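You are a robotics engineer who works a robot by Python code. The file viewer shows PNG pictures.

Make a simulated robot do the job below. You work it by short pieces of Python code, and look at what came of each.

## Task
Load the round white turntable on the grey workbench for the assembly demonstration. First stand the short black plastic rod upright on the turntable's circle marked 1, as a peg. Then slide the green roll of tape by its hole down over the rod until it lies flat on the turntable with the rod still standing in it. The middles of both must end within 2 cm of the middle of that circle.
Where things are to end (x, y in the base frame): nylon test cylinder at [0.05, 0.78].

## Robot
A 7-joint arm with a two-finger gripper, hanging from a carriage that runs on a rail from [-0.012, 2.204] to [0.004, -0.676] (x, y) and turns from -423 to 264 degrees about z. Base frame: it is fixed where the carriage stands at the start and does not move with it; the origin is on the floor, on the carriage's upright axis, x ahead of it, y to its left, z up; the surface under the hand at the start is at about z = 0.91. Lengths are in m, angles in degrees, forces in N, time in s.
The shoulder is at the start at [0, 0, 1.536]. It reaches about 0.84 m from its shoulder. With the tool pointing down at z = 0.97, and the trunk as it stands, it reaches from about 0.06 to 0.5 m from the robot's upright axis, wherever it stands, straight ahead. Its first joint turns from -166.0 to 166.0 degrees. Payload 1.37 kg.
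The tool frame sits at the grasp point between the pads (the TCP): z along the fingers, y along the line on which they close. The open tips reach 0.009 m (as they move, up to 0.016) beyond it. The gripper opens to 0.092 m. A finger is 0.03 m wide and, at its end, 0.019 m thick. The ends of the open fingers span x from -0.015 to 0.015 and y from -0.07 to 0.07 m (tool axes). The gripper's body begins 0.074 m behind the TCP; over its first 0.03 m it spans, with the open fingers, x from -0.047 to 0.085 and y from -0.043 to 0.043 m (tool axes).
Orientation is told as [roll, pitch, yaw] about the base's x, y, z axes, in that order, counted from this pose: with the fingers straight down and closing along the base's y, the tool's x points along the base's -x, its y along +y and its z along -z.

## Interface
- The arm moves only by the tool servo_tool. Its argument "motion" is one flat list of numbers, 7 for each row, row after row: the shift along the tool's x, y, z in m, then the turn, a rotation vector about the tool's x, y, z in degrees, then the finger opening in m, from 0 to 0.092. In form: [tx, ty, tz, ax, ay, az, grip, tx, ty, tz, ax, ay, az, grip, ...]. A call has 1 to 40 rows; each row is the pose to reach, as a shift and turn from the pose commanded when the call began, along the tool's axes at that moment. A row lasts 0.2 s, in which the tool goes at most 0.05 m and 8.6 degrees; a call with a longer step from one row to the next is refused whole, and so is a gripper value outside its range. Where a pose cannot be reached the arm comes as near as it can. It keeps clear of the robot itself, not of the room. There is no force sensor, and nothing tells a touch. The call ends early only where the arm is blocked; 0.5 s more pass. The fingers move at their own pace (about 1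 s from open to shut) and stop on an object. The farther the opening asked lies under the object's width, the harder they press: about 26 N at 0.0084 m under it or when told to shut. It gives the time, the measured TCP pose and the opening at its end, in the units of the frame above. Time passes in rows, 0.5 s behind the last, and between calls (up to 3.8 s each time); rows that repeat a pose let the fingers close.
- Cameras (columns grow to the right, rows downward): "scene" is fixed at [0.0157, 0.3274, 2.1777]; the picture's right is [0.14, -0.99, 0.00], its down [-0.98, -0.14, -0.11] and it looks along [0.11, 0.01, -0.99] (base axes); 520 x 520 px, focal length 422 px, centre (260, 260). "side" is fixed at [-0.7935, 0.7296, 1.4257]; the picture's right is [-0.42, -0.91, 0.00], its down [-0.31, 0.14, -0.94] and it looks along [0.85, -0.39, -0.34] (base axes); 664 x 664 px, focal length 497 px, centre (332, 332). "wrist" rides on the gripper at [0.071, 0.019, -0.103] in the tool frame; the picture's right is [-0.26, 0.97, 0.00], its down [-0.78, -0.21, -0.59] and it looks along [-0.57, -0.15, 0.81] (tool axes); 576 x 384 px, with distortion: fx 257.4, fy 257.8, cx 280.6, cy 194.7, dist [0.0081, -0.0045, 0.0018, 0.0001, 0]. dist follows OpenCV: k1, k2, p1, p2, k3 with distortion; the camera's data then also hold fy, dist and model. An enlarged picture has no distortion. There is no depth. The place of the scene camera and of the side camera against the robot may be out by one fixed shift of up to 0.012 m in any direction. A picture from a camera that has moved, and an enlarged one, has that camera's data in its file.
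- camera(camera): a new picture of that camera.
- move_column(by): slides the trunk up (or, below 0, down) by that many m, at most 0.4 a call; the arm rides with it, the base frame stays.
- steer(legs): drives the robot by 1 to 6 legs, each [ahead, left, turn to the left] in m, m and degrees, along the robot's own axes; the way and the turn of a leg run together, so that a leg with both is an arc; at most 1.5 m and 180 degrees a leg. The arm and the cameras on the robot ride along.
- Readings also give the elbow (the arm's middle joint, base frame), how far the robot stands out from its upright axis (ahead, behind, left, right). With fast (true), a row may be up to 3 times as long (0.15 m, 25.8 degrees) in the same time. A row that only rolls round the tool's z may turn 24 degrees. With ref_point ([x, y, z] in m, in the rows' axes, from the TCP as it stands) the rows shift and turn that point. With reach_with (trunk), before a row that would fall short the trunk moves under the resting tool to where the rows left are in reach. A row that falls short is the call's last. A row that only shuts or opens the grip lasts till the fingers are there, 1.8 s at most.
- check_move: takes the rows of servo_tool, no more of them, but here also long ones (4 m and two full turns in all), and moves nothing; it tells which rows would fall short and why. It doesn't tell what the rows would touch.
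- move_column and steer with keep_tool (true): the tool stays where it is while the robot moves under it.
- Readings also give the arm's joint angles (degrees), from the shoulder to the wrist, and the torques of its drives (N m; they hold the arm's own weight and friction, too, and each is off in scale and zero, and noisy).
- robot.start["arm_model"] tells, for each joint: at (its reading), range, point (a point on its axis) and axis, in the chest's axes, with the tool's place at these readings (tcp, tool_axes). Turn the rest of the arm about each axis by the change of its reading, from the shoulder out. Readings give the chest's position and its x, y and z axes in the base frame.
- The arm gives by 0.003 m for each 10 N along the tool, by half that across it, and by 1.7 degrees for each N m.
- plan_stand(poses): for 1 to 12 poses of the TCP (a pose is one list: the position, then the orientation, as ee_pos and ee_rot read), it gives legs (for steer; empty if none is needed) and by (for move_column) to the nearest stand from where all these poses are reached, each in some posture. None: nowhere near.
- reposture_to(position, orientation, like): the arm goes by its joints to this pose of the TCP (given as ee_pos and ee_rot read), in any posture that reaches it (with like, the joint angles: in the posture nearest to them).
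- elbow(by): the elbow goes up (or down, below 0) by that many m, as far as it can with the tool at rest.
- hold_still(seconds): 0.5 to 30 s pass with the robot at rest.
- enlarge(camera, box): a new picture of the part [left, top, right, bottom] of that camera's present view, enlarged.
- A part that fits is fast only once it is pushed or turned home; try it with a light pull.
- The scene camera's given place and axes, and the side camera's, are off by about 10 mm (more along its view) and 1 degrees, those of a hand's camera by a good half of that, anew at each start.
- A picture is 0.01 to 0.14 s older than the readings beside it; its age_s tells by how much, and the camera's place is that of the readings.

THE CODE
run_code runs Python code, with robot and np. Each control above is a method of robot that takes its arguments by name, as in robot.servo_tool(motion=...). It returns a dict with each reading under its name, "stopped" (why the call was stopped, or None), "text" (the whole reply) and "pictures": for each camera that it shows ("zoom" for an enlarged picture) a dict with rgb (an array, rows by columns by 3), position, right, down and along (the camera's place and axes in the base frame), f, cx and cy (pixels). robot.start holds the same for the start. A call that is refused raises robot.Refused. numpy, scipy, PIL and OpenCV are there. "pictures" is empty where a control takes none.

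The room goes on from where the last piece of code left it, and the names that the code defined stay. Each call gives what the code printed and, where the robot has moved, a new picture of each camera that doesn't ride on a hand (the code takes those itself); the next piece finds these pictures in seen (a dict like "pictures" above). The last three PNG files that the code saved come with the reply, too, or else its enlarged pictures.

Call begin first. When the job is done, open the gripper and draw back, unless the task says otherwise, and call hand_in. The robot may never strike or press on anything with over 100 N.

Request:
begin()

```text
The code runs in /workdir/runs/start0.
clock: 0.0
ee_pos: [0.2626, 0.2184, 0.9998]
ee_rot: [0.0, 0.0, 0.1]
width: 0.0915
joint angles: [-49.8, -3.6, 10.4, 88.7, 0.0, -95.5, 49.8]
joint torques: [0.22, 7.18, 13.43, 5.17, -1.27, -0.01, 0.02]
elbow: [0.0295, 0.034, 1.2311]
trunk travel left (down, up): [-0.575, 0.085]
robot x, y, heading: [-0.0039, 0.0019, 0.1]
stands out: [0.329, 0.094, 0.301, 0.094]
chest position: [-0.0001, -0.0011, 1.5356]
chest axes: [[1.0, 0.0, 0.0], [0.0, 1.0, 0.0], [0.0, 0.0, 1.0]]
at 0 s; pictures: scene, side
```

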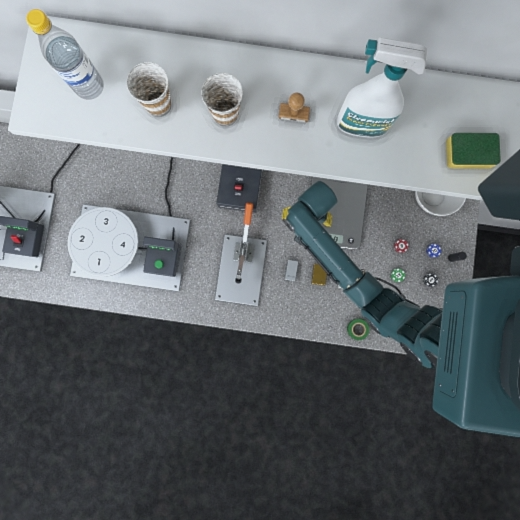

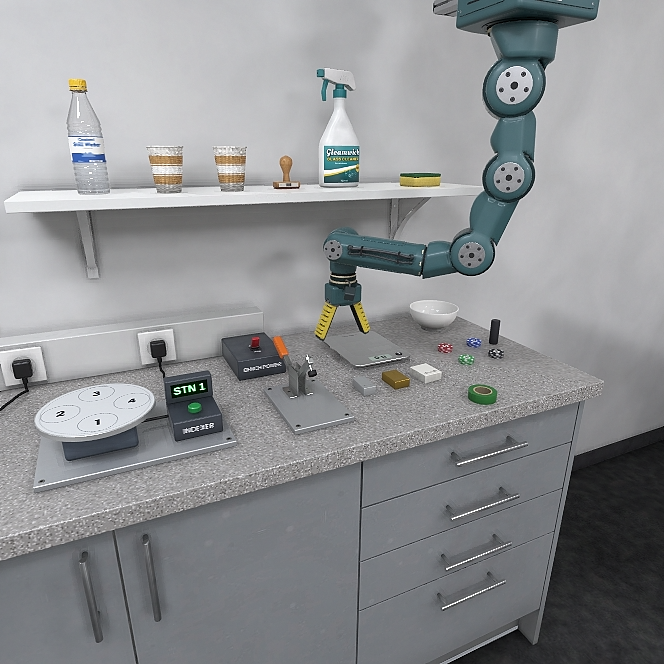

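```python
import json
from PIL import Image
s=robot.start
print({k:v for k,v in s.items() if k not in('pictures','text')})
for k,p in s['pictures'].items(): print(k,{a:(b if a!='rgb' else b.shape) for a,b in p.items()})
r=robot.enlarge(camera='scene',box=[50,180,200,330]); z1=r['pictures']['zoom']
r=robot.enlarge(camera='scene',box=[330,200,490,360]); z2=r['pictures']['zoom']
r=robot.enlarge(camera='side',box=[400,280,540,420]); z3=r['pictures']['zoom']
print({a:(b if a!='rgb' else b.shape) for a,b in z3.items()})
```

```text
{'stopped': None, 'clock': 0.0, 'ee_pos': [0.2626, 0.2184, 0.9998], 'ee_rot': [0.0, 0.0, 0.1], 'width': 0.0915, 'joint angles': [-49.8, -3.6, 10.4, 88.7, 0.0, -95.5, 49.8], 'joint torques': [0.22, 7.18, 13.43, 5.17, -1.27, -0.01, 0.02], 'elbow': [0.0295, 0.034, 1.2311], 'trunk travel left (down, up)': [-0.575, 0.085], 'robot x, y, heading': [-0.0039, 0.0019, 0.1], 'stands out': [0.329, 0.094, 0.301, 0.094], 'chest position': [-0.0001, -0.0011, 1.5356], 'chest axes': [[1.0, 0.0, 0.0], [0.0, 1.0, 0.0], [0.0, 0.0, 1.0]], 'arm_model': {'at': [-49.78, -3.6, 10.42, 88.69, 0.0, -95.51, 49.77], 'range': [[-164.0, 164.0], [-66.0, 124.0], [-26.0, 95.0], [2.0, 147.0], [-164.0, 164.0], [-115.0, 115.0], [-172.0, 172.0]], 'point': [[0.0, 0.0, 0.0983], [0.0, 0.0, 0.0], [-0.0063, -0.0075, -0.1556], [0.0281, 0.0332, -0.3062], [0.0902, 0.1067, -0.3321], [0.2636, 0.2182, -0.3131], [0.2636, 0.2182, -0.3831]], 'axis': [[0.0, 0.0, -1.0], [0.7635, -0.6458, 0.0], [0.7635, -0.6458, 0.0], [0.7635, -0.6458, 0.0], [0.6428, 0.76, 0.096], [0.7635, -0.6458, 0.0], [0.0, 0.0, -1.0]], 'slides': [False, False, False, False, False, False, False], 'tcp': [0.2636, 0.2182, -0.5361], 'tool_axes': [[-1.0, -0.0001, 0.0], [-0.0001, 1.0, 0.0], [0.0, 0.0, -1.0]]}}
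scene {'position': array([0.0157, 0.3274, 2.1777]), 'right': array([ 0.1367, -0.9906,  0.    ]), 'down': array([-0.9848, -0.1359, -0.1079]), 'along': array([ 0.1069,  0.0148, -0.9942]), 'f': 421.8, 'cx': 260.0, 'cy': 260.0, 'age_s': 0.054, 'rgb': (520, 520, 3)}
wrist {'position': array([0.1926, 0.2392, 1.1028]), 'right': array([ 0.2623,  0.965 , -0.0014]), 'down': array([ 0.7804, -0.2113,  0.5885]), 'along': array([ 0.5675, -0.1554, -0.8085]), 'f': 257.4, 'cx': 280.6, 'cy': 194.7, 'fy': 257.8, 'dist': array([ 0.0081, -0.0045,  0.0018,  0.0001,  0.    ]), 'model': 'radial', 'age_s': 0.046, 'rgb': (384, 576, 3)}
side {'position': array([-0.7935,  0.7296,  1.4257]), 'right': array([-0.419, -0.908,  0.   ]), 'down': array([-0.3131,  0.1445, -0.9386]), 'along': array([ 0.8523, -0.3933, -0.3449]), 'f': 497.4, 'cx': 332.0, 'cy': 332.0, 'age_s': 0.069, 'rgb': (664, 664, 3)}
{'position': array([-0.7935,  0.7296,  1.4257]), 'right': array([-0.419, -0.908,  0.   ]), 'down': array([-0.3131,  0.1445, -0.9386]), 'along': array([ 0.8523, -0.3933, -0.3449]), 'f': 2359.1, 'cx': -322.5, 'cy': 246.6, 'age_s': 0.069, 'rgb': (664, 664, 3)}
at 0 s; pictures: 002_zoom.png, 003_zoom.png, 004_zoom.png
```

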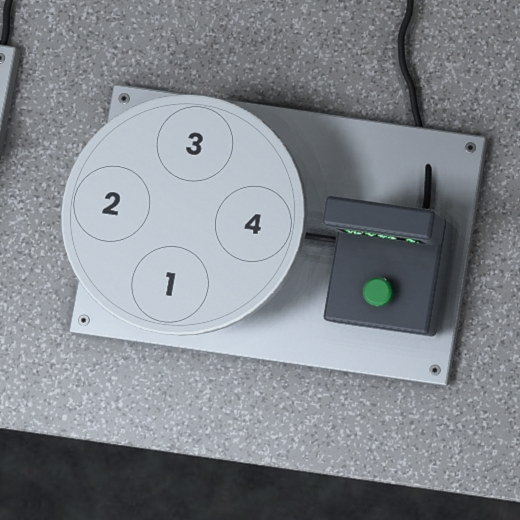

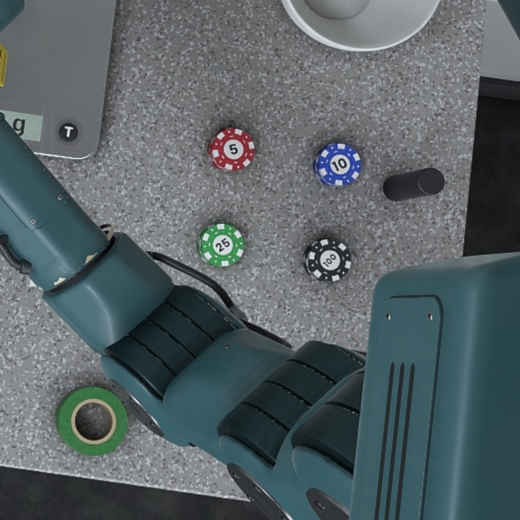

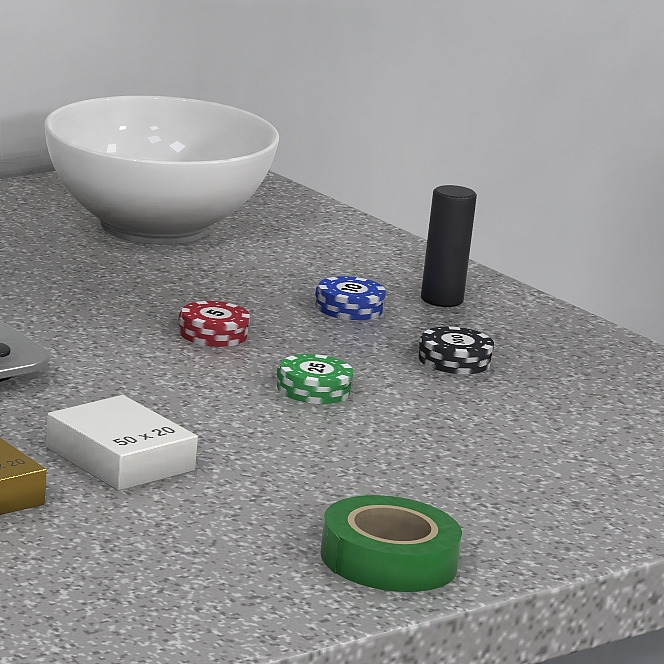

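```python
import cv2
from scipy.spatial.transform import Rotation as Rot
np.set_printoptions(precision=4,suppress=True)
def ray(p,u,v):
    if 'dist' in p and p.get('dist') is not None:
        K=np.array([[p['f'],0,p['cx']],[0,p.get('fy',p['f']),p['cy']],[0,0,1]])
        x,y=cv2.undistortPoints(np.array([[[u,v]]],float),K,np.array(p['dist']))[0,0]
    else:
        x=(u-p['cx'])/p['f']; y=(v-p['cy'])/p.get('fy',p['f'])
    d=x*np.array(p['right'])+y*np.array(p['down'])+np.array(p['along'])
    return np.array(p['position']),d/np.linalg.norm(d)
def onz(p,u,v,z):
    o,d=ray(p,u,v); return o+d*(z-o[2])/d[2]
def tri(*obs):
    A=np.zeros((3,3));b=np.zeros(3);rs=[]
    for p,u,v in obs:
        o,d=ray(p,u,v);M=np.eye(3)-np.outer(d,d);A+=M;b+=M@o;rs.append((o,M))
    X=np.linalg.solve(A,b)
    return X,[round(float(np.linalg.norm(M@(X-o))),4) for o,M in rs]
def proj(p,X):
    X=np.atleast_2d(X)-np.array(p['position'])
    c=np.stack([X@np.array(p['right']),X@np.array(p['down']),X@np.array(p['along'])],1)
    K=np.array([[p['f'],0,p['cx']],[0,p.get('fy',p['f']),p['cy']],[0,0,1]])
    d=np.array(p['dist']) if p.get('dist') is not None else np.zeros(5)
    return cv2.projectPoints(c,np.zeros(3),np.zeros(3),K,d)[0][:,0]
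def save(p,name,scale=1):
    im=Image.fromarray(p['rgb'] if isinstance(p,dict) else p)
    if scale!=1: im=im.resize((int(im.width*scale),int(im.height*scale)),Image.LANCZOS)
    im.save(name)
print('rod top',tri((z2,430,181),(z3,455,192)))
print('rod bot',tri((z2,396,188),(z3,443,298)))
print('tape top',tri((z2,93,421),(z3,393,524)))
print('chip25',tri((z2,222,244),(z3,316,367)))
z4=robot.enlarge(camera='side',box=[20,340,240,500])['pictures']['zoom']
save(z4,'a.png')
w=robot.camera(camera='wrist')['pictures']['wrist']; save(w,'w.png',1.5)
```

```text
rod top (array([ 0.2311, -0.2423,  0.9673]), [0.0122, 0.0122])
rod bot (array([ 0.2325, -0.2435,  0.8986]), [0.0127, 0.0127])
tape top (array([-0.0221,  0.0182,  0.9184]), [0.0141, 0.0141])
chip25 (array([ 0.1561, -0.083 ,  0.9116]), [0.0131, 0.0131])
at 0 s; pictures: a.png, w.png
```

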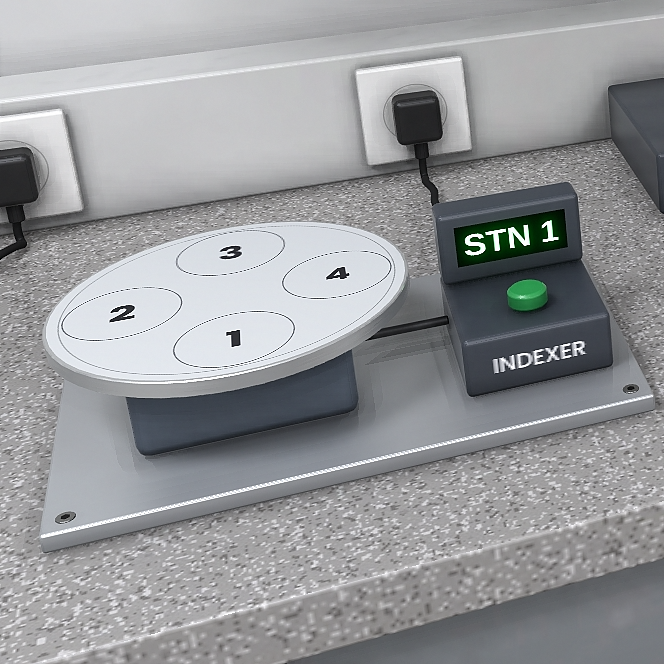

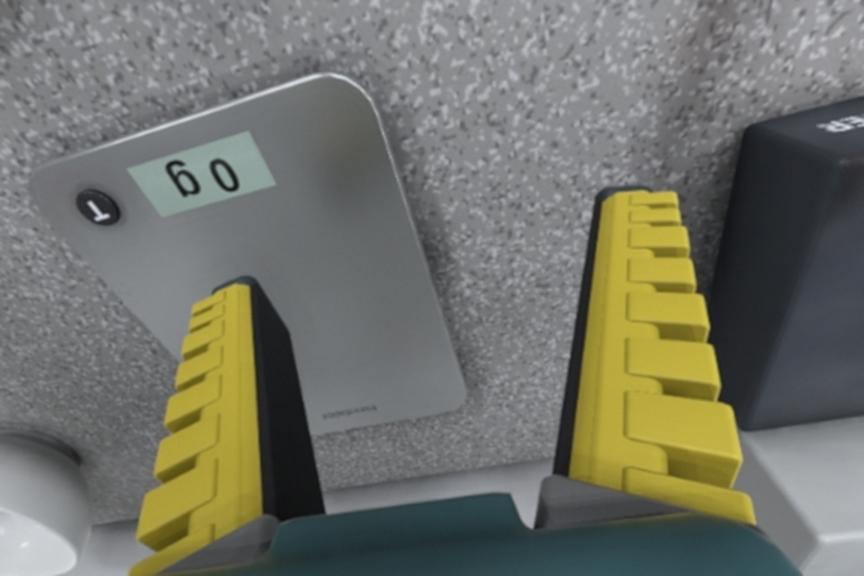

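```python
for n,a,b in [('1',(170,284),(235,339)),('2',(111,203),(122,313)),('3',(195,143),(231,252)),('4',(253,223),(338,273)),('btn',(377,290),(528,291))]:
    print(n,tri((z1,*a),(z4,*b)))
sc=s['pictures']['scene'];sd=s['pictures']['side']
print('shelf left front',tri((sc,9,131),(sd,5,201)))
print('shelf front', onz(sc,250,167,1.25),onz(sc,470,195,1.25))
print('clamp handle',tri((sc,249,205),(sd,278,338)))
print('bowl', onz(sc,440,215,0.96))
print(robot.plan_stand(poses=[[0.232,-0.243,0.95,0,0,0],[0.232,-0.243,1.1,0,0,0]]))
print(robot.plan_stand(poses=[[0.05,0.78,1.0,0,0,0],[0.05,0.78,1.1,0,0,0]]))
print(robot.plan_stand(poses=[[-0.02,0.02,0.92,0,0,0],[-0.02,0.02,1.1,0,0,0]]))
```

```text
1 (array([0.0749, 0.7905, 0.9788]), [0.0089, 0.0089])
2 (array([0.1349, 0.851 , 0.9796]), [0.0085, 0.0085])
3 (array([0.1936, 0.7906, 0.9799]), [0.0088, 0.0088])
4 (array([0.1336, 0.7306, 0.9802]), [0.0095, 0.0095])
btn (array([0.0927, 0.6233, 0.9629]), [0.011, 0.011])
shelf left front (array([0.2998, 0.8837, 1.3403]), [0.0053, 0.0053])
shelf front [0.3224 0.3926 1.25  ] [ 0.3257 -0.1067  1.25  ]
clamp handle (array([0.2902, 0.3867, 0.9972]), [0.0118, 0.0118])
bowl [ 0.3506 -0.1601  0.96  ]
{'stopped': None, 'text': 'legs: []\nby: 0.0', 'legs': [], 'by': 0.0, 'pictures': {}}
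{'stopped': None, 'text': 'legs: [[-0.0017, 0.3055, 0.0]]\nby: -0.2', 'legs': [[-0.0017, 0.3055, 0.0]], 'by': -0.2, 'pictures': {}}
{'stopped': None, 'text': 'legs: [[0.0004, -0.0695, 0.0]]\nby: 0.0', 'legs': [[0.0004, -0.0695, 0.0]], 'by': 0.0, 'pictures': {}}
at 0 s; pictures: scene, side
```

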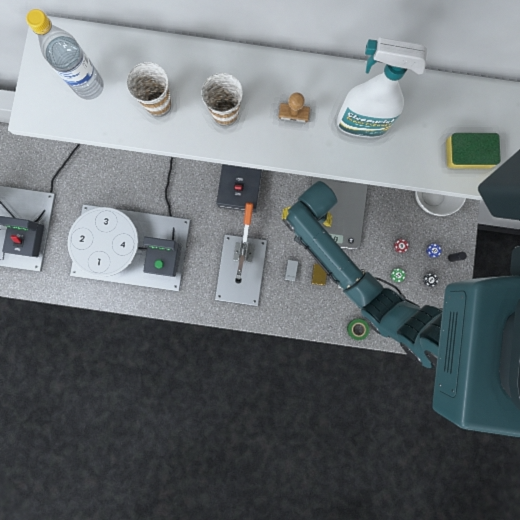

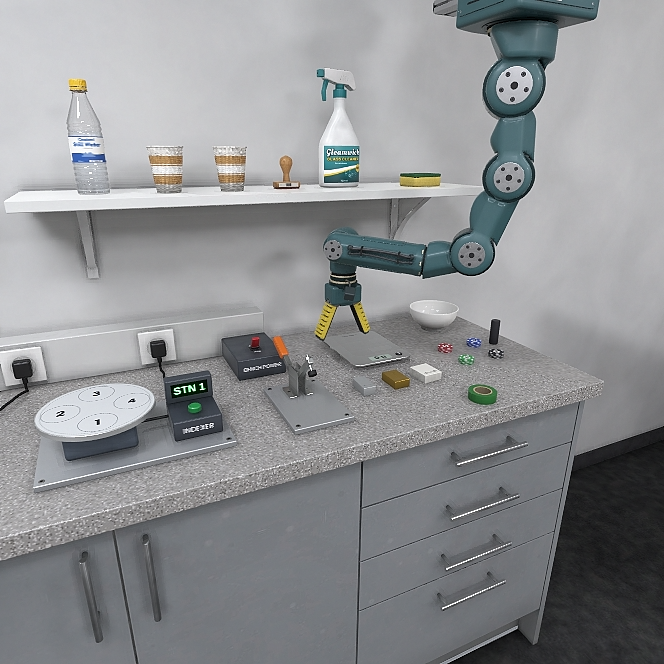

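```python
R0=np.diag([-1.,1,-1])
def Rm(rpy): return Rot.from_euler('xyz',rpy,degrees=True).as_matrix()@R0
st={'r':robot.start,'grip':0.092}
def show(r):
    print('stopped',r.get('stopped'),'| pos',r['ee_pos'],'rot',r['ee_rot'],'w',r['width'],'| q',r['joint angles'],'| elbow',r['elbow'],'| base',r['robot x, y, heading'],'chest',r['chest position'],'t',r['clock'])
cmd={'p':np.array(robot.start['ee_pos']),'R':Rm(robot.start['ee_rot'])}
def sync(r):
    st['r']=r; cmd['p']=np.array(r['ee_pos']); cmd['R']=Rm(r['ee_rot'])
def rows_to(p,rpy=None,grip=None,step=0.025,astep=6,hold=1,smooth=True):
    p=np.array(p,float);R=cmd['R'] if rpy is None else Rm(rpy)
    g=st['grip'] if grip is None else grip
    d=cmd['R'].T@(p-cmd['p']); rv=np.degrees(Rot.from_matrix(cmd['R'].T@R).as_rotvec())
    n=int(max(1,np.ceil(max(np.linalg.norm(d)/step,np.linalg.norm(rv)/astep))))
    ts=np.arange(1,n+1)/n
    if smooth and n>=3:
        w=np.ones(n+2); w[0]=w[-1]=0.33; w[1]=w[-2]=0.67; ts=np.cumsum(w)/w.sum()
    rows=[list(d*t)+list(rv*t)+[g] for t in ts]
    rows+= [rows[-1]]*hold
    return rows,g
def go(p,rpy=None,grip=None,step=0.025,astep=6,hold=1,quiet=False,**kw):
    rows,g=rows_to(p,rpy,grip,step,astep,hold)
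    assert len(rows)<=40,len(rows)
    r=robot.servo_tool(motion=[float(x) for row in rows for x in row],**kw)
    st['grip']=g; sync(r)
    if not quiet or r['stopped']: show(r)
    return r
def chk(p,rpy=None):
    rows,g=rows_to(p,rpy,None,0.04,8,0)
    print(robot.check_move(motion=[float(x) for row in rows for x in row])['text'])
def grip(g,n=3):
    r=robot.servo_tool(motion=[0,0,0,0,0,0,g]*n); st['grip']=g; sync(r); show(r); return r
def wcam(): return robot.camera(camera='wrist')['pictures']['wrist']
def zoom(cam,box): return robot.enlarge(camera=cam,box=[int(b) for b in box])['pictures']['zoom']
r=go([0.14,0.24,1.0],[0,0,0])
r=go([0.14,0.24,1.04],[0,0,0])
print(r['text']); print(r['pictures'].keys())
```

```text
stopped None | pos [0.14, 0.2388, 0.9996] rot [0.0, -0.1, 0.1] w 0.0915 | q [-72.1, -16.8, 12.2, 100.2, -0.1, -95.6, 72.1] | elbow [-0.0079, -0.0236, 1.2299] | base [-0.0039, 0.0019, 0.1] chest [-0.0001, -0.0011, 1.5356] t 1.9
stopped None | pos [0.1408, 0.2414, 1.0384] rot [0.0, 0.0, 0.1] w 0.0915 | q [-72.4, -18.0, 15.8, 105.1, 0.0, -102.8, 72.4] | elbow [-0.0092, -0.0156, 1.2317] | base [-0.0039, 0.0019, 0.1] chest [-0.0001, -0.0011, 1.5356] t 2.9
clock: 2.9
ee_pos: [0.1408, 0.2414, 1.0384]
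ee_rot: [0.0, 0.0, 0.1]
width: 0.0915
joint angles: [-72.4, -18.0, 15.8, 105.1, 0.0, -102.8, 72.4]
joint torques: [0.31, 4.77, 12.12, 4.94, -1.17, -0.11, -0.04]
elbow: [-0.0092, -0.0156, 1.2317]
joints allow a turn about the tool's z of: [100.0, -240.0]
trunk travel left (down, up): [-0.575, 0.085]
robot x, y, heading: [-0.0039, 0.0019, 0.1]
stands out: [0.329, 0.094, 0.313, 0.119]
chest position: [-0.0001, -0.0011, 1.5356]
chest axes: [[1.0, 0.0, 0.0], [0.0, 1.0, 0.0001], [0.0, -0.0001, 1.0]]
dict_keys([])
at 3 s; pictures: scene, side
```

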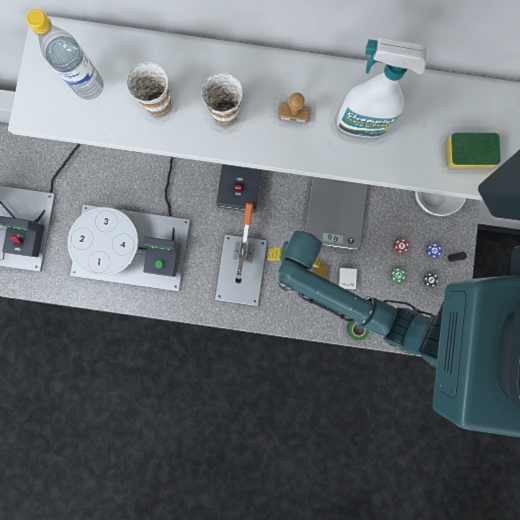

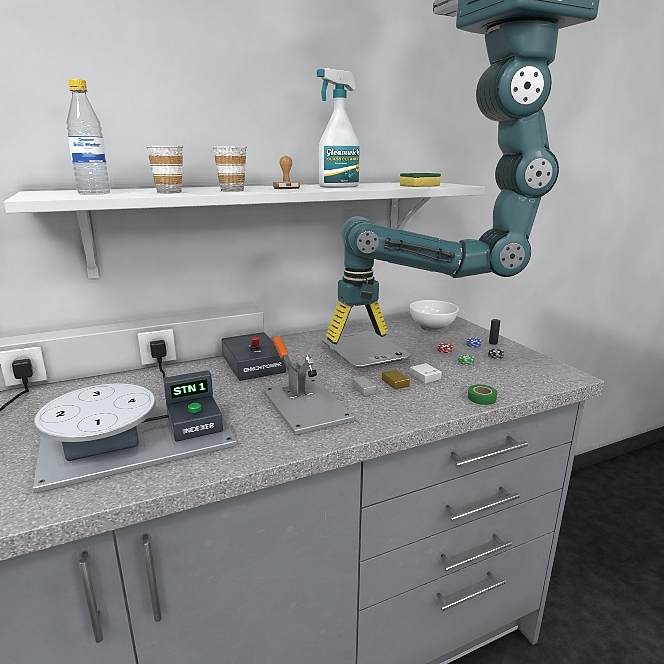

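```python
def go(p,rpy=None,grip=None,step=0.025,astep=6,hold=1,quiet=False,**kw):
    rows,g=rows_to(p,rpy,grip,step,astep,hold)
    assert len(rows)<=40,len(rows)
    r=robot.servo_tool(motion=[float(x) for row in rows for x in row],**kw)
    st['grip']=g; st['r']=r
    if r['stopped'] or np.linalg.norm(np.array(r['ee_pos'])-p)>0.004:
        print('RESYNC'); sync(r)
    else:
        cmd['p']=np.array(p,float)
        if rpy is not None: cmd['R']=Rm(rpy)
    if not quiet or r['stopped']: show(r)
    return r
def grip(g,n=3):
    r=robot.servo_tool(motion=[0,0,0,0,0,0,g]*n); st['grip']=g; st['r']=r; show(r); return r
r=robot.move_column(by=0.04,keep_tool=True); show(r)
r=robot.steer(legs=[[0,-0.49,0]]); show(r); sync(r)
w1=wcam(); save(w1,'w.png',1.5)
```

```text
stopped None | pos [0.1403, 0.242, 1.0386] rot [-0.1, 0.0, 0.1] w 0.0915 | q [-72.4, -17.0, 13.5, 99.2, 0.0, -95.7, 72.4] | elbow [-0.0044, -0.0183, 1.271] | base [-0.0039, 0.0019, 0.1] chest [-0.0012, -0.0002, 1.5738] t 4.1
stopped None | pos [0.1412, -0.261, 1.039] rot [0.0, 0.0, 0.4] w 0.0915 | q [-72.4, -17.1, 13.5, 99.3, 0.0, -95.7, 72.4] | elbow [-0.004, -0.5231, 1.266] | base [-0.001, -0.5038, 0.3] chest [0.0027, -0.5032, 1.5739] t 7.2
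at 7 s; pictures: scene, side, w.png
```

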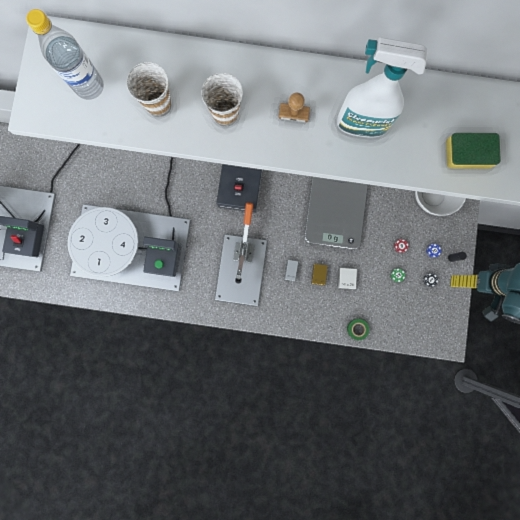

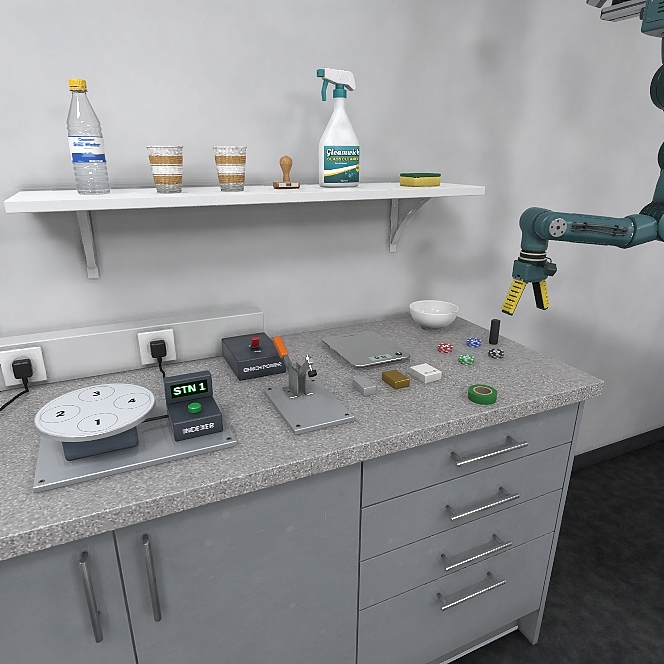

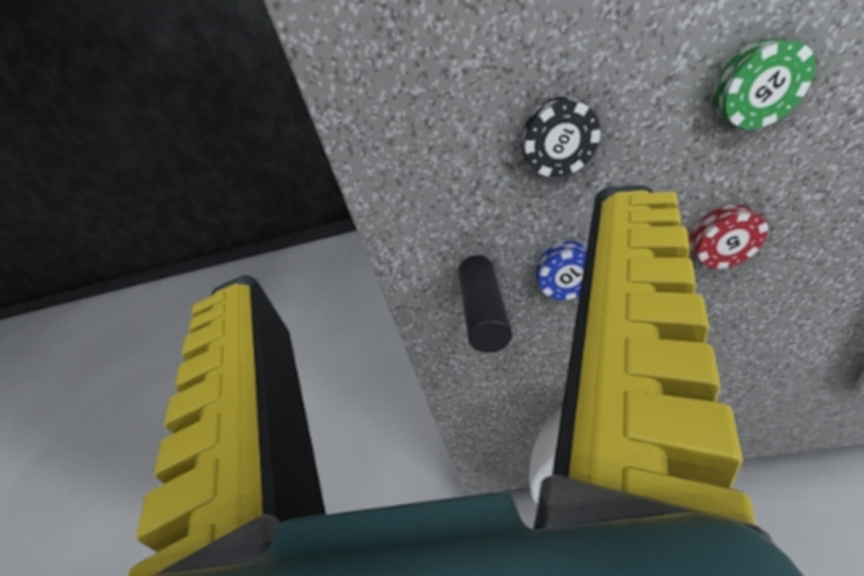

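```python
views=[]
def snap():
    r=robot.camera(camera='wrist'); p=r['pictures']['wrist']
    rr=st['r']
    p['tp']=np.array(rr['ee_pos']); p['tR']=Rm(rr['ee_rot'])
    return p
views.append(snap())
for p,rpy in [([0.14,-0.20,1.04],[0,0,0]),([0.10,-0.16,1.06],[0,0,-40]),([0.15,-0.15,1.05],[0,0,-85]),([0.17,-0.22,1.03],[0,0,-20]),([0.16,-0.26,1.04],[0,0,45]),([0.17,-0.26,1.05],[0,0,90]),([0.17,-0.2,1.06],[0,0,140])]:
    r=go(p,rpy,astep=8,hold=2)
    if r['stopped']: break
    views.append(snap())
im=np.vstack([np.hstack([v['rgb'] for v in views[i:i+2]]) for i in range(0,8,2)]); save(im,'m.png')
```

```text
stopped None | pos [0.1412, -0.2017, 1.0395] rot [-0.3, 0.0, -0.2] w 0.0915 | q [-75.5, -6.5, 13.2, 89.1, -0.1, -96.0, 76.0] | elbow [0.0099, -0.4686, 1.2685] | base [-0.0011, -0.5043, 0.3] chest [0.0026, -0.5036, 1.5739] t 8.6
stopped None | pos [0.0988, -0.1602, 1.0605] rot [-0.2, -0.1, -40.2] w 0.0915 | q [-83.6, -2.8, 14.9, 86.8, 0.0, -99.1, 124.1] | elbow [0.0068, -0.4435, 1.2738] | base [-0.0011, -0.5042, 0.3] chest [0.0026, -0.5036, 1.5739] t 10.5
stopped None | pos [0.1497, -0.1519, 1.0489] rot [0.2, -0.1, -85.1] w 0.0915 | q [-76.2, 2.6, 13.6, 79.5, -0.3, -95.9, 161.6] | elbow [0.0218, -0.4241, 1.2779] | base [-0.0011, -0.5042, 0.3] chest [0.0026, -0.5036, 1.5739] t 12.6
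stopped None | pos [0.1708, -0.2213, 1.0289] rot [0.2, -0.2, -20.1] w 0.0915 | q [-69.5, -8.4, 14.7, 87.3, -0.1, -93.4, 90.0] | elbow [0.0111, -0.4767, 1.2708] | base [-0.0011, -0.5042, 0.3] chest [0.0026, -0.5036, 1.5739] t 15.3
stopped None | pos [0.1598, -0.2613, 1.0384] rot [0.3, 0.1, 44.9] w 0.0915 | q [-68.4, -17.1, 17.3, 95.4, 0.3, -95.5, 24.0] | elbow [-0.004, -0.5123, 1.2675] | base [-0.0011, -0.5042, 0.3] chest [0.0026, -0.5036, 1.5739] t 18.0
stopped None | pos [0.1702, -0.2623, 1.0501] rot [0.0, 0.1, 89.9] w 0.0915 | q [-66.9, -16.7, 18.7, 95.3, -0.1, -97.4, -22.6] | elbow [0.0023, -0.5087, 1.272] | base [-0.0011, -0.5042, 0.3] chest [0.0026, -0.5036, 1.5739] t 20.2
stopped None | pos [0.1699, -0.2016, 1.0594] rot [-0.1, 0.2, 139.9] w 0.0915 | q [-70.9, -7.1, 19.1, 86.4, -0.2, -98.5, -68.7] | elbow [0.0183, -0.4627, 1.2722] | base [-0.0011, -0.5042, 0.3] chest [0.0026, -0.5036, 1.5739] t 22.5
at 23 s; pictures: scene, side, m.png
```

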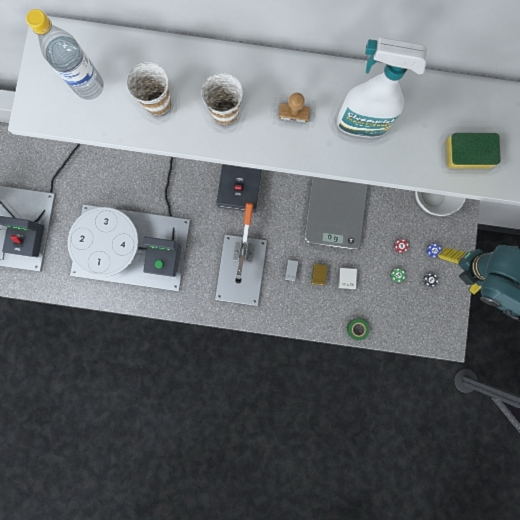

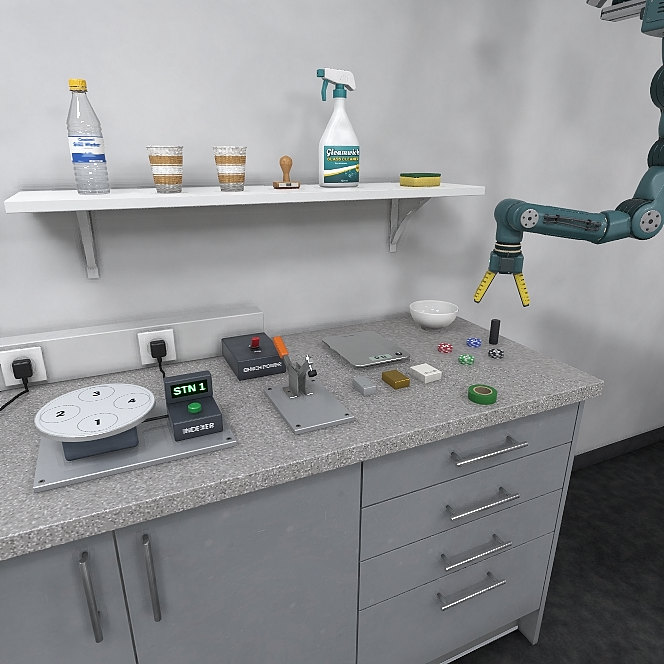

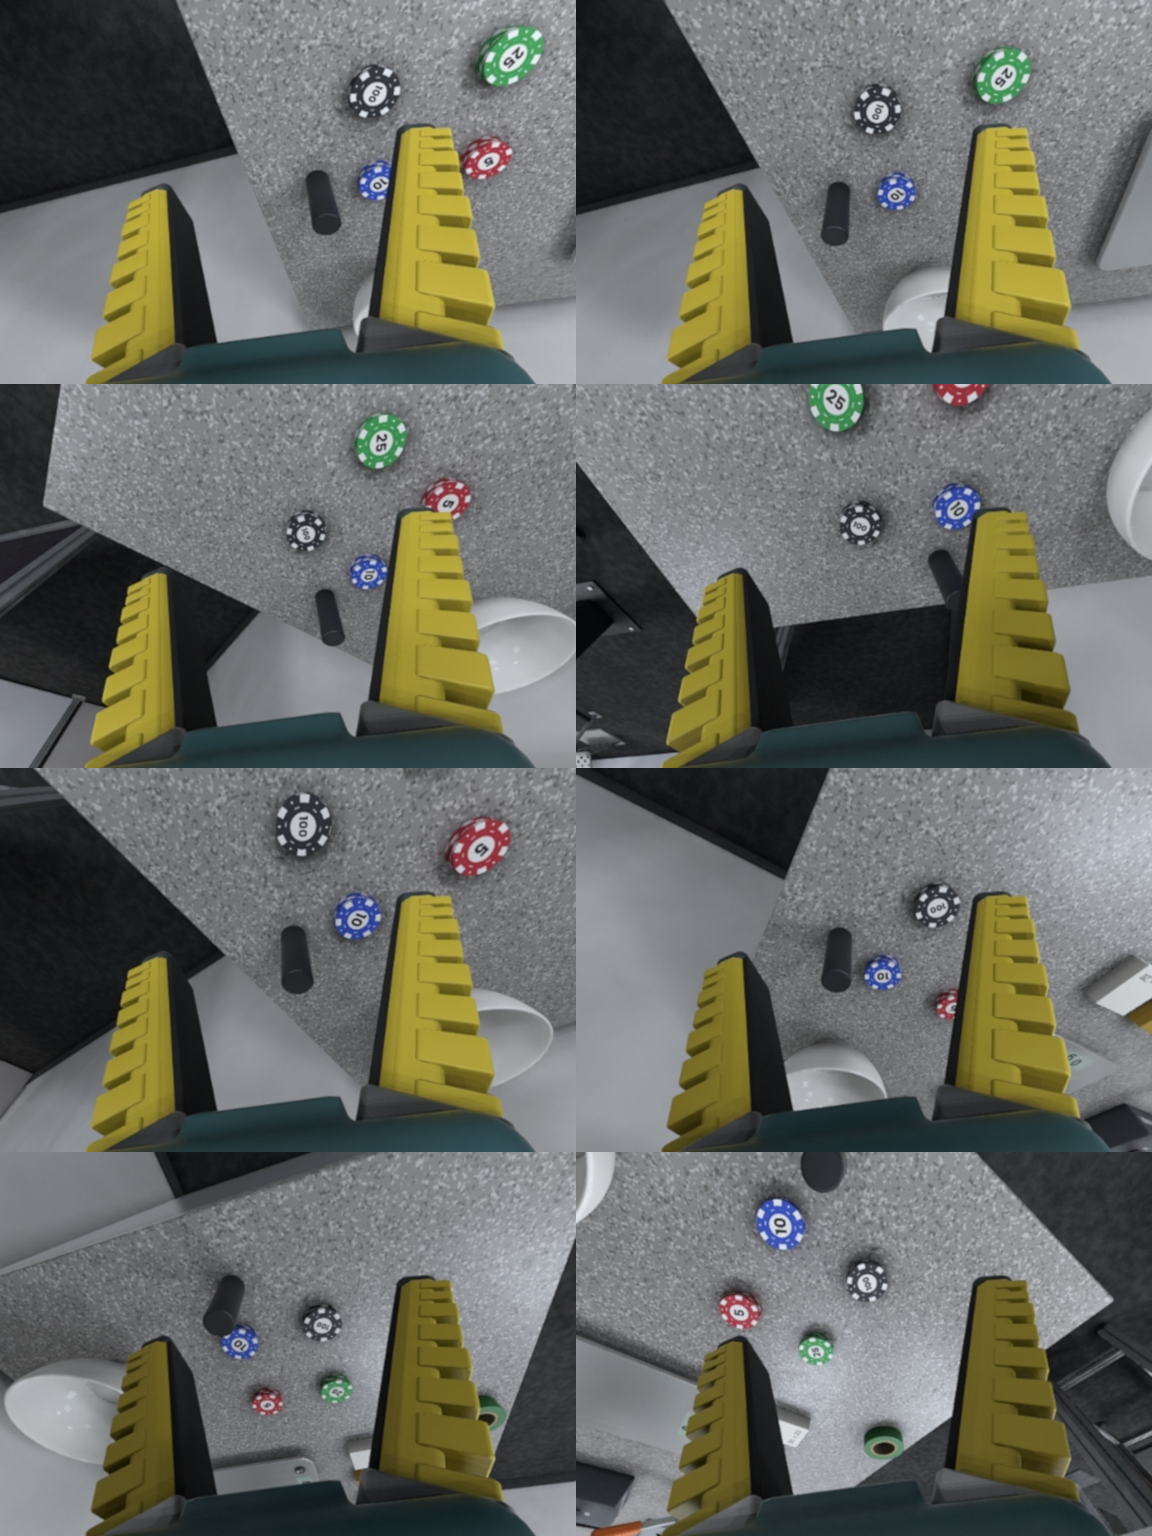

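```python
from scipy.optimize import least_squares
def corr(p,x):
    # x: dpos(3, camera axes), drot(3, camera axes, rad)
    C=np.stack([p['right'],p['down'],p['along']],1)
    U,_,Vt=np.linalg.svd(C); C=U@Vt
    C2=C@Rot.from_rotvec(x[3:6]).as_matrix()
    q=dict(p); q['position']=np.array(p['position'])+C@x[:3]; q['right'],q['down'],q['along']=C2.T
    return q
def rays(p,uv):
    K=np.array([[p['f'],0,p['cx']],[0,p.get('fy',p['f']),p['cy']],[0,0,1]])
    d=np.array(p['dist']) if p.get('dist') is not None else np.zeros(5)
    xy=cv2.undistortPoints(np.array(uv,float).reshape(-1,1,2),K,d)[:,0]
    return xy[:,:1]*p['right']+xy[:,1:]*p['down']+p['along']
def onzs(p,uv,z):
    d=rays(p,uv); return p['position']+d*((z-p['position'][2])/d[:,2:3])
def ortho(p,z,x0,x1,y0,y1,res):
    xs=np.arange(x1,x0,-res); ys=np.arange(y1,y0,-res)
    X,Y=np.meshgrid(xs,ys,indexing='ij')
    P=np.stack([X.ravel(),Y.ravel(),np.full(X.size,z)],1)
    uv=proj(p,P).reshape(X.shape+(2,)).astype(np.float32)
    front=((P-p['position'])@p['along']).reshape(X.shape)>0.02
    uv[~front]=-100
    return cv2.remap(p['rgb'],uv[...,0],uv[...,1],cv2.INTER_CUBIC),uv
fm=np.ones((384,576),np.uint8)
cv2.fillPoly(fm,[np.array([[75,384],[120,190],[170,175],[225,325],[360,315],[390,115],[460,115],[510,330],[545,384]])],0)
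def matches(views,x,z,box,res=0.0007,sr=24,h=20):
    O=[]
    for v in views:
        o,uv=ortho(corr(v,x),z,*box,res)
        m=cv2.remap(fm,uv[...,0],uv[...,1],cv2.INTER_NEAREST)
        g=cv2.cvtColor(o,cv2.COLOR_RGB2GRAY).astype(np.float32)
        g=cv2.GaussianBlur(g,(0,0),1.0)-cv2.GaussianBlur(g,(0,0),5)
        hsv=cv2.cvtColor(o,cv2.COLOR_RGB2HSV)
        bad=((hsv[...,1]>60)|(cv2.blur(hsv[...,2],(5,5))<70)|(m==0)).astype(np.uint8)
        O.append((g,uv,bad))
    M=[]
    H,W=O[0][0].shape
    for i in range(len(views)):
        for j in range(i+1,len(views)):
            for a in range(h+sr,H-h-sr,30):
                for b in range(h+sr,W-h-sr,30):
                    if O[i][2][a-h:a+h,b-h:b+h].any() or O[j][2][a-h:a+h,b-h:b+h].any(): continue
                    c=cv2.matchTemplate(O[j][0][a-h-sr:a+h+sr,b-h-sr:b+h+sr],O[i][0][a-h:a+h,b-h:b+h],cv2.TM_CCOEFF_NORMED)
                    _,mx,_,(bb,aa)=cv2.minMaxLoc(c)
                    if mx<0.6 or min(aa,bb)<1 or max(aa,bb)>=2*sr: continue
                    da=0.5*(c[aa-1,bb]-c[aa+1,bb])/(c[aa-1,bb]-2*mx+c[aa+1,bb]); db=0.5*(c[aa,bb-1]-c[aa,bb+1])/(c[aa,bb-1]-2*mx+c[aa,bb+1])
                    pj=[cv2.getRectSubPix(np.ascontiguousarray(O[j][1][...,k]),(1,1),(float(b+bb-sr+db),float(a+aa-sr+da)))[0,0] for k in (0,1)]
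                    M.append((i,j,*O[i][1][a,b],*pj))
    return np.array(M)
M=matches(views,np.zeros(6),0.91,(-0.05,0.36,-0.32,0.05))
print(len(M),{(i,j):int(((M[:,0]==i)&(M[:,1]==j)).sum()) for i in range(8) for j in range(i+1,8)})
def resid(x,views,M):
    V=[corr(v,x) for v in views]; out=[]
    for i,j in sorted({(int(a),int(b)) for a,b in M[:,:2]}):
        m=M[(M[:,0]==i)&(M[:,1]==j)]
        out.append((onzs(V[i],m[:,2:4],x[6])-onzs(V[j],m[:,4:6],x[6]))[:,:2].ravel()/np.sqrt(max(1,len(m)/10)))
    return np.concatenate(out)*1000
f=least_squares(lambda x:np.r_[resid(x,views,M),x[:3]/0.005,x[3:6]/0.01],np.r_[np.zeros(6),0.91],loss='soft_l1',x_scale=0.01)
print(f.x,np.degrees(f.x[3:6]),np.median(np.abs(resid(f.x,views,M))),np.median(np.abs(resid(np.r_[np.zeros(6),0.91],views,M))))
print(np.sqrt(np.diag(np.linalg.inv(f.jac.T@f.jac))))
hx=f.x.copy()
```

```text
1140 {(0, 1): 31, (0, 2): 37, (0, 3): 24, (0, 4): 26, (0, 5): 27, (0, 6): 44, (0, 7): 31, (1, 2): 37, (1, 3): 41, (1, 4): 30, (1, 5): 37, (1, 6): 52, (1, 7): 40, (2, 3): 60, (2, 4): 28, (2, 5): 33, (2, 6): 56, (2, 7): 54, (3, 4): 24, (3, 5): 48, (3, 6): 42, (3, 7): 72, (4, 5): 28, (4, 6): 37, (4, 7): 27, (5, 6): 42, (5, 7): 72, (6, 7): 60}
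[-0.0025  0.0432 -0.0563 -0.0082  0.0088 -0.0059  0.9834] [-0.4714  0.5034 -0.3402] 0.33031906944854794 1.2263147734538489
[0.0003 0.0091 0.0126 0.0008 0.001  0.0011 0.0154]
at 23 s; pictures: none, as the robot has not moved
```

```python
for p,rpy in [([0.13,-0.19,1.05],[0,0,60]),([0.12,-0.18,1.04],[0,22,0]),([0.12,-0.18,1.04],[0,-20,0]),([0.12,-0.18,1.04],[22,0,0]),([0.12,-0.2,1.04],[-15,0,0]),([0.13,-0.22,1.04],[0,0,0])]:
    r=go(p,rpy,astep=7,hold=2)
    if r['stopped']: break
    views.append(snap())
x0=np.r_[np.zeros(3),hx[3:6]]
M=matches(views,x0,0.912,(-0.05,0.36,-0.32,0.05),sr=16)
print(len(M))
def corr2(p,x,n):
    q=corr(p,x); Rn=Rot.from_rotvec(n[3:]).as_matrix()
    q['position']=p['tp']+n[:3]+Rn@(q['position']-p['tp'])
    for k in('right','down','along'): q[k]=Rn@q[k]
    return q
def resid2(x,views,M):
    V=[corr2(v,x,x[7+6*i:13+6*i]) for i,v in enumerate(views)]; out=[]
    for i,j in pairs:
        m=MM[i,j]
        out.append((proj(V[j],onzs(V[i],m[:,2:4],x[6]))-m[:,4:6]).ravel()/0.5/np.sqrt(max(1,len(m)/10)))
    n=x[7:].reshape(-1,6)
    return np.concatenate(out+[x[:3]/0.005,x[3:6]/0.01,(n[:,:3]/0.0005).ravel(),(n[:,3:]/0.002).ravel()])
pairs=sorted({(int(a),int(b)) for a,b in M[:,:2]}); MM={(i,j):M[(M[:,0]==i)&(M[:,1]==j)][::2] for i,j in pairs}
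f=least_squares(resid2,np.r_[x0,0.912,np.zeros(6*len(views))],args=(views,M),x_scale=0.002,max_nfev=15)
print(f.x[:7],np.degrees(f.x[3:6]),np.median(np.abs(f.fun)),np.abs(f.fun).max())
print(np.sqrt(np.diag(np.linalg.inv(f.jac.T@f.jac)))[:7]); print(f.x[7:].reshape(-1,6))
hx=f.x[:7].copy(); hn=f.x[7:].reshape(-1,6)
```

```text
stopped None | pos [0.1306, -0.1898, 1.0485] rot [-0.2, 0.1, 60.0] w 0.0915 | q [-77.8, -8.6, 19.6, 86.3, -0.1, -97.4, 18.2] | elbow [0.0098, -0.4631, 1.2682] | base [-0.0011, -0.5042, 0.3] chest [0.0024, -0.5046, 1.5708] t 25.8
stopped None | pos [0.1206, -0.1808, 1.04] rot [-0.2, 21.8, 0.0] w 0.0915 | q [-66.3, -0.7, 19.8, 75.7, 20.5, -103.2, 69.8] | elbow [0.0377, -0.427, 1.2788] | base [-0.0011, -0.5042, 0.3] chest [0.0024, -0.5046, 1.5708] t 28.7
stopped None | pos [0.1199, -0.1817, 1.0398] rot [-0.1, -19.8, 0.0] w 0.0915 | q [-92.4, -10.2, 18.2, 81.4, -19.8, -90.5, 92.8] | elbow [0.0014, -0.4739, 1.2666] | base [-0.0011, -0.5042, 0.3] chest [0.0024, -0.5046, 1.5708] t 30.8
stopped None | pos [0.1206, -0.1815, 1.0387] rot [21.9, -0.3, 0.1] w 0.0915 | q [-76.7, -22.7, 19.8, 96.4, 4.7, -72.2, 76.4] | elbow [-0.006, -0.5373, 1.2702] | base [-0.0011, -0.5042, 0.3] chest [0.0024, -0.5046, 1.5708] t 32.7
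stopped None | pos [0.1187, -0.2003, 1.0388] rot [-15.1, -0.2, -0.1] w 0.0915 | q [-81.0, -0.6, 20.2, 72.0, -2.5, -106.4, 81.1] | elbow [0.0165, -0.4188, 1.2801] | base [-0.0011, -0.5042, 0.3] chest [0.0024, -0.5047, 1.5708] t 34.8
stopped None | pos [0.1295, -0.2208, 1.0384] rot [-0.1, 0.0, 0.0] w 0.0915 | q [-76.8, -15.8, 22.9, 88.4, -0.1, -95.5, 77.2] | elbow [0.0048, -0.4912, 1.2697] | base [-0.0011, -0.5042, 0.3] chest [0.0024, -0.5046, 1.5708] t 36.3
4548
[-0.0015 -0.0004  0.003  -0.0074  0.0028  0.0015  0.9096] [-0.4259  0.1624  0.0874] 0.04702277363751971 3.559883715551388
[0.0003 0.0005 0.0008 0.0007 0.0016 0.002  0.001 ]
[[-0.0002  0.0002 -0.0007 -0.0001  0.0006  0.0001]
 [ 0.0012 -0.0009  0.0001 -0.0009 -0.0004 -0.0006]
 [ 0.0001  0.0006  0.0003  0.0003 -0.0003 -0.0001]
 [ 0.      0.0004 -0.0001  0.0009  0.0001  0.0009]
 [ 0.0001 -0.0009  0.0005 -0.0002 -0.0005 -0.0012]
 [ 0.001   0.0004 -0.0001  0.0009 -0.0011 -0.0001]
 [-0.0002  0.0005  0.0001  0.0009 -0.0005  0.0019]
 [-0.0006 -0.0004  0.0002 -0.0005 -0.0005 -0.0009]
 [-0.0001 -0.0007  0.      0.     -0.0001 -0.0019]
 [-0.     -0.0002  0.0009  0.001   0.0001  0.0007]
 [ 0.0012  0.0005 -0.0002 -0.0006 -0.0008  0.0008]
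 [-0.0018 -0.0004 -0.0004 -0.0008  0.0015  0.0008]
 [ 0.0004  0.001   0.      0.0004 -0.0006  0.0016]
 [-0.0011 -0.0001 -0.0007  0.0014  0.0008 -0.0017]]
at 36 s; pictures: scene, side
```

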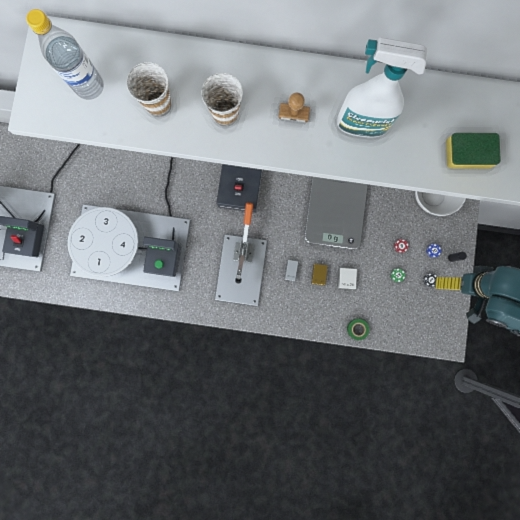

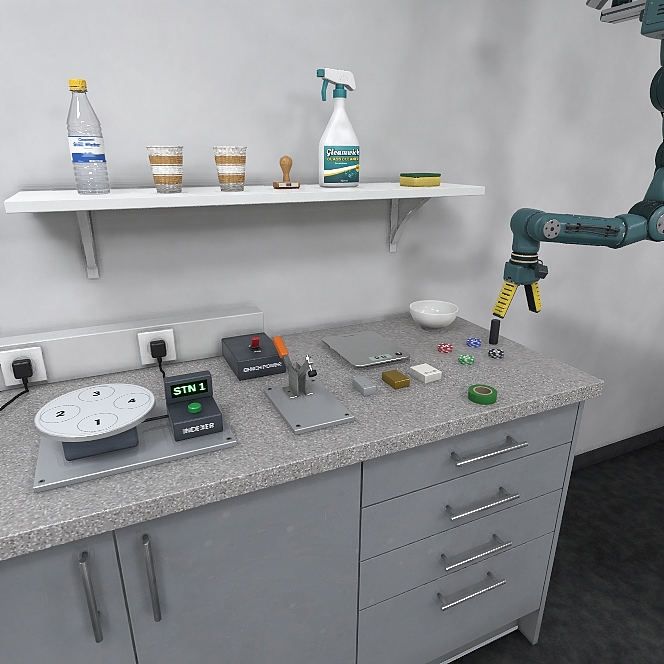

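```python
ZT=0.9096
V=[corr2(v,hx,hn[i]) for i,v in enumerate(views)]
print(tri((V[0],326,223),(V[1],259,235),(V[4],297,213),(V[5],261,213),(V[6],220,168)))
def circ(c,r,z,n=72):
    t=np.linspace(0,2*np.pi,n,endpoint=False); return np.stack([c[0]+r*np.cos(t),c[1]+r*np.sin(t),np.full(n,z)],1)
def cyl_hull(p,c,r,z0,z1):
    uv=proj(p,np.vstack([circ(c,r,z0),circ(c,r,z1)])).astype(np.float32)
    return cv2.convexHull(uv)[:,0]
def sdist(h,pts): return np.array([cv2.pointPolygonTest(h.reshape(-1,1,2),(float(a),float(b)),True) for a,b in pts])
def edgepts(p,h,img,sr=4,n=60,sign=1):
    # sample hull outline and find strongest edge along normal
    hh=np.vstack([h,h[:1]]); L=np.r_[0,np.cumsum(np.linalg.norm(np.diff(hh,axis=0),axis=1))]
    t=np.linspace(0,L[-1],n,endpoint=False); P=np.stack([np.interp(t,L,hh[:,0]),np.interp(t,L,hh[:,1])],1)
    T=np.roll(P,-1,0)-np.roll(P,1,0); N=np.stack([T[:,1],-T[:,0]],1); N/=np.linalg.norm(N,axis=1)[:,None]
    if np.mean(np.sum(N*(P-P.mean(0)),1))<0: N=-N
    ss=np.arange(-sr,sr+0.01,0.25); Q=(P[:,None]+ss[None,:,None]*N[:,None]).astype(np.float32)
    I=cv2.remap(img,Q[...,0],Q[...,1],cv2.INTER_CUBIC); G=sign*np.gradient(I,axis=1); k=G.argmax(1)
    ok=(k>0)&(k<len(ss)-1)
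    return Q[np.arange(n),k][ok]
rod=np.array([0.21,-0.243,0.011,0.07])
rod[:2]=tri((V[0],326,223),(V[1],259,235),(V[4],297,213),(V[5],261,213),(V[6],220,168))[0][:2]
use=[0,1,2,4,5,6,13]
for it in range(3):
    E={i:edgepts(V[i],cyl_hull(V[i],rod[:2],rod[2],ZT,ZT+rod[3]),np.minimum(cv2.GaussianBlur(V[i]['rgb'].mean(2).astype(np.float32),(0,0),0.7),125),sr=5 if it==0 else 3) for i in use}
    f=least_squares(lambda x:np.concatenate([sdist(cyl_hull(V[i],x[:2],x[2],ZT,ZT+x[3]),E[i]) for i in use]),rod,loss='soft_l1',f_scale=0.5,diff_step=None,x_scale=0.001,jac=lambda x:np.stack([(np.concatenate([sdist(cyl_hull(V[i],(x+d)[:2],(x+d)[2],ZT,ZT+(x+d)[3]),E[i])-sdist(cyl_hull(V[i],(x-d)[:2],(x-d)[2],ZT,ZT+(x-d)[3]),E[i]) for i in use]))/2e-4 for d in np.eye(4)*1e-4],1))
    rod=f.x; print(rod,np.median(np.abs(f.fun)))
ims=[]
for i in use[:6]:
    h=cyl_hull(V[i],rod[:2],rod[2],ZT,ZT+rod[3]); c=h.mean(0).astype(int)
    im=cv2.resize(V[i]['rgb'][c[1]-45:c[1]+45,c[0]-40:c[0]+40],None,fx=4,fy=4,interpolation=cv2.INTER_CUBIC)
    cv2.polylines(im,[((h-(c-[40,45])+0.5)*4-0.5).round().astype(np.int32)],True,(255,0,0),1); ims.append(im)
save(np.vstack([np.hstack(ims[:3]),np.hstack(ims[3:])]),'m.png')
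```

```text
(array([ 0.2252, -0.2451,  0.9779]), [0.0001, 0.0005, 0.0004, 0.0012, 0.0019])
[ 0.2257 -0.2453  0.0122  0.0695] 0.25074726386912005
[ 0.2257 -0.2453  0.0121  0.0696] 0.25306363520743547
[ 0.2257 -0.2453  0.0121  0.0696] 0.2518776884867232
at 36 s; pictures: m.png
```

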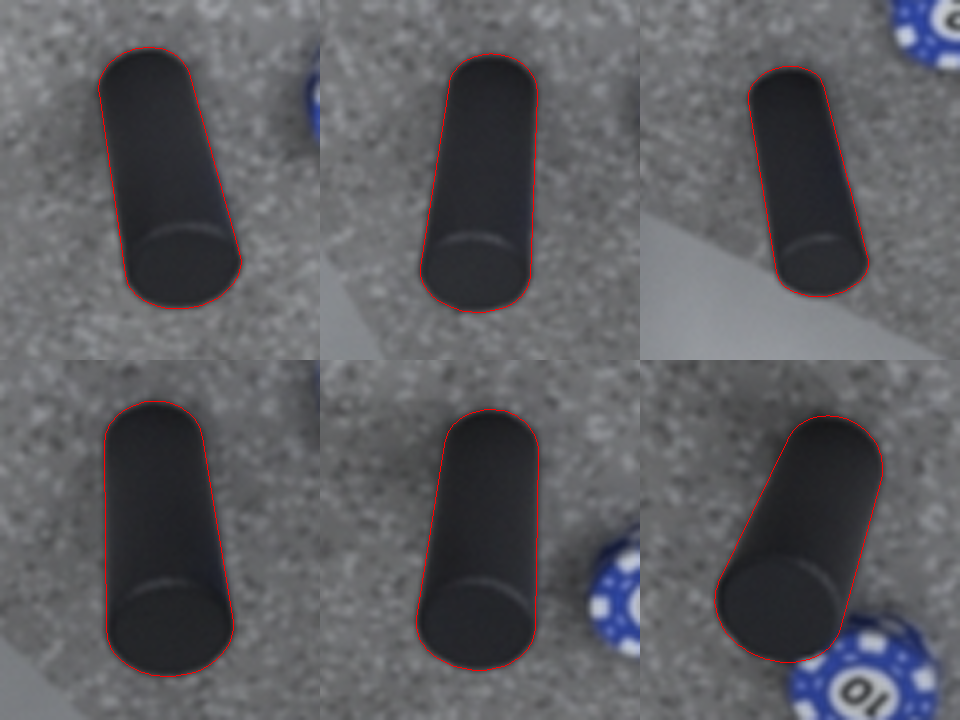

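```python
r=go([0.2257,-0.2453,1.015],[0,0,0],grip=0.07,hold=2)
w=corr(snap(),hx)
print(proj(w,[[rod[0],rod[1],ZT+rod[3]]])); save(w,'w.png',1.5)
save(zoom('side',[440,260,550,370]),'a.png')
```

```text
stopped None | pos [0.2247, -0.2452, 1.0144] rot [-0.2, 0.0, 0.0] w 0.0702 | q [-59.1, -7.8, 19.8, 78.3, -0.1, -90.5, 59.5] | elbow [0.0269, -0.4666, 1.2691] | base [-0.0011, -0.5042, 0.3] chest [0.0024, -0.5046, 1.5708] t 38.3
[[281.8888 158.0374]]
at 38 s; pictures: scene, side, w.png, a.png
```

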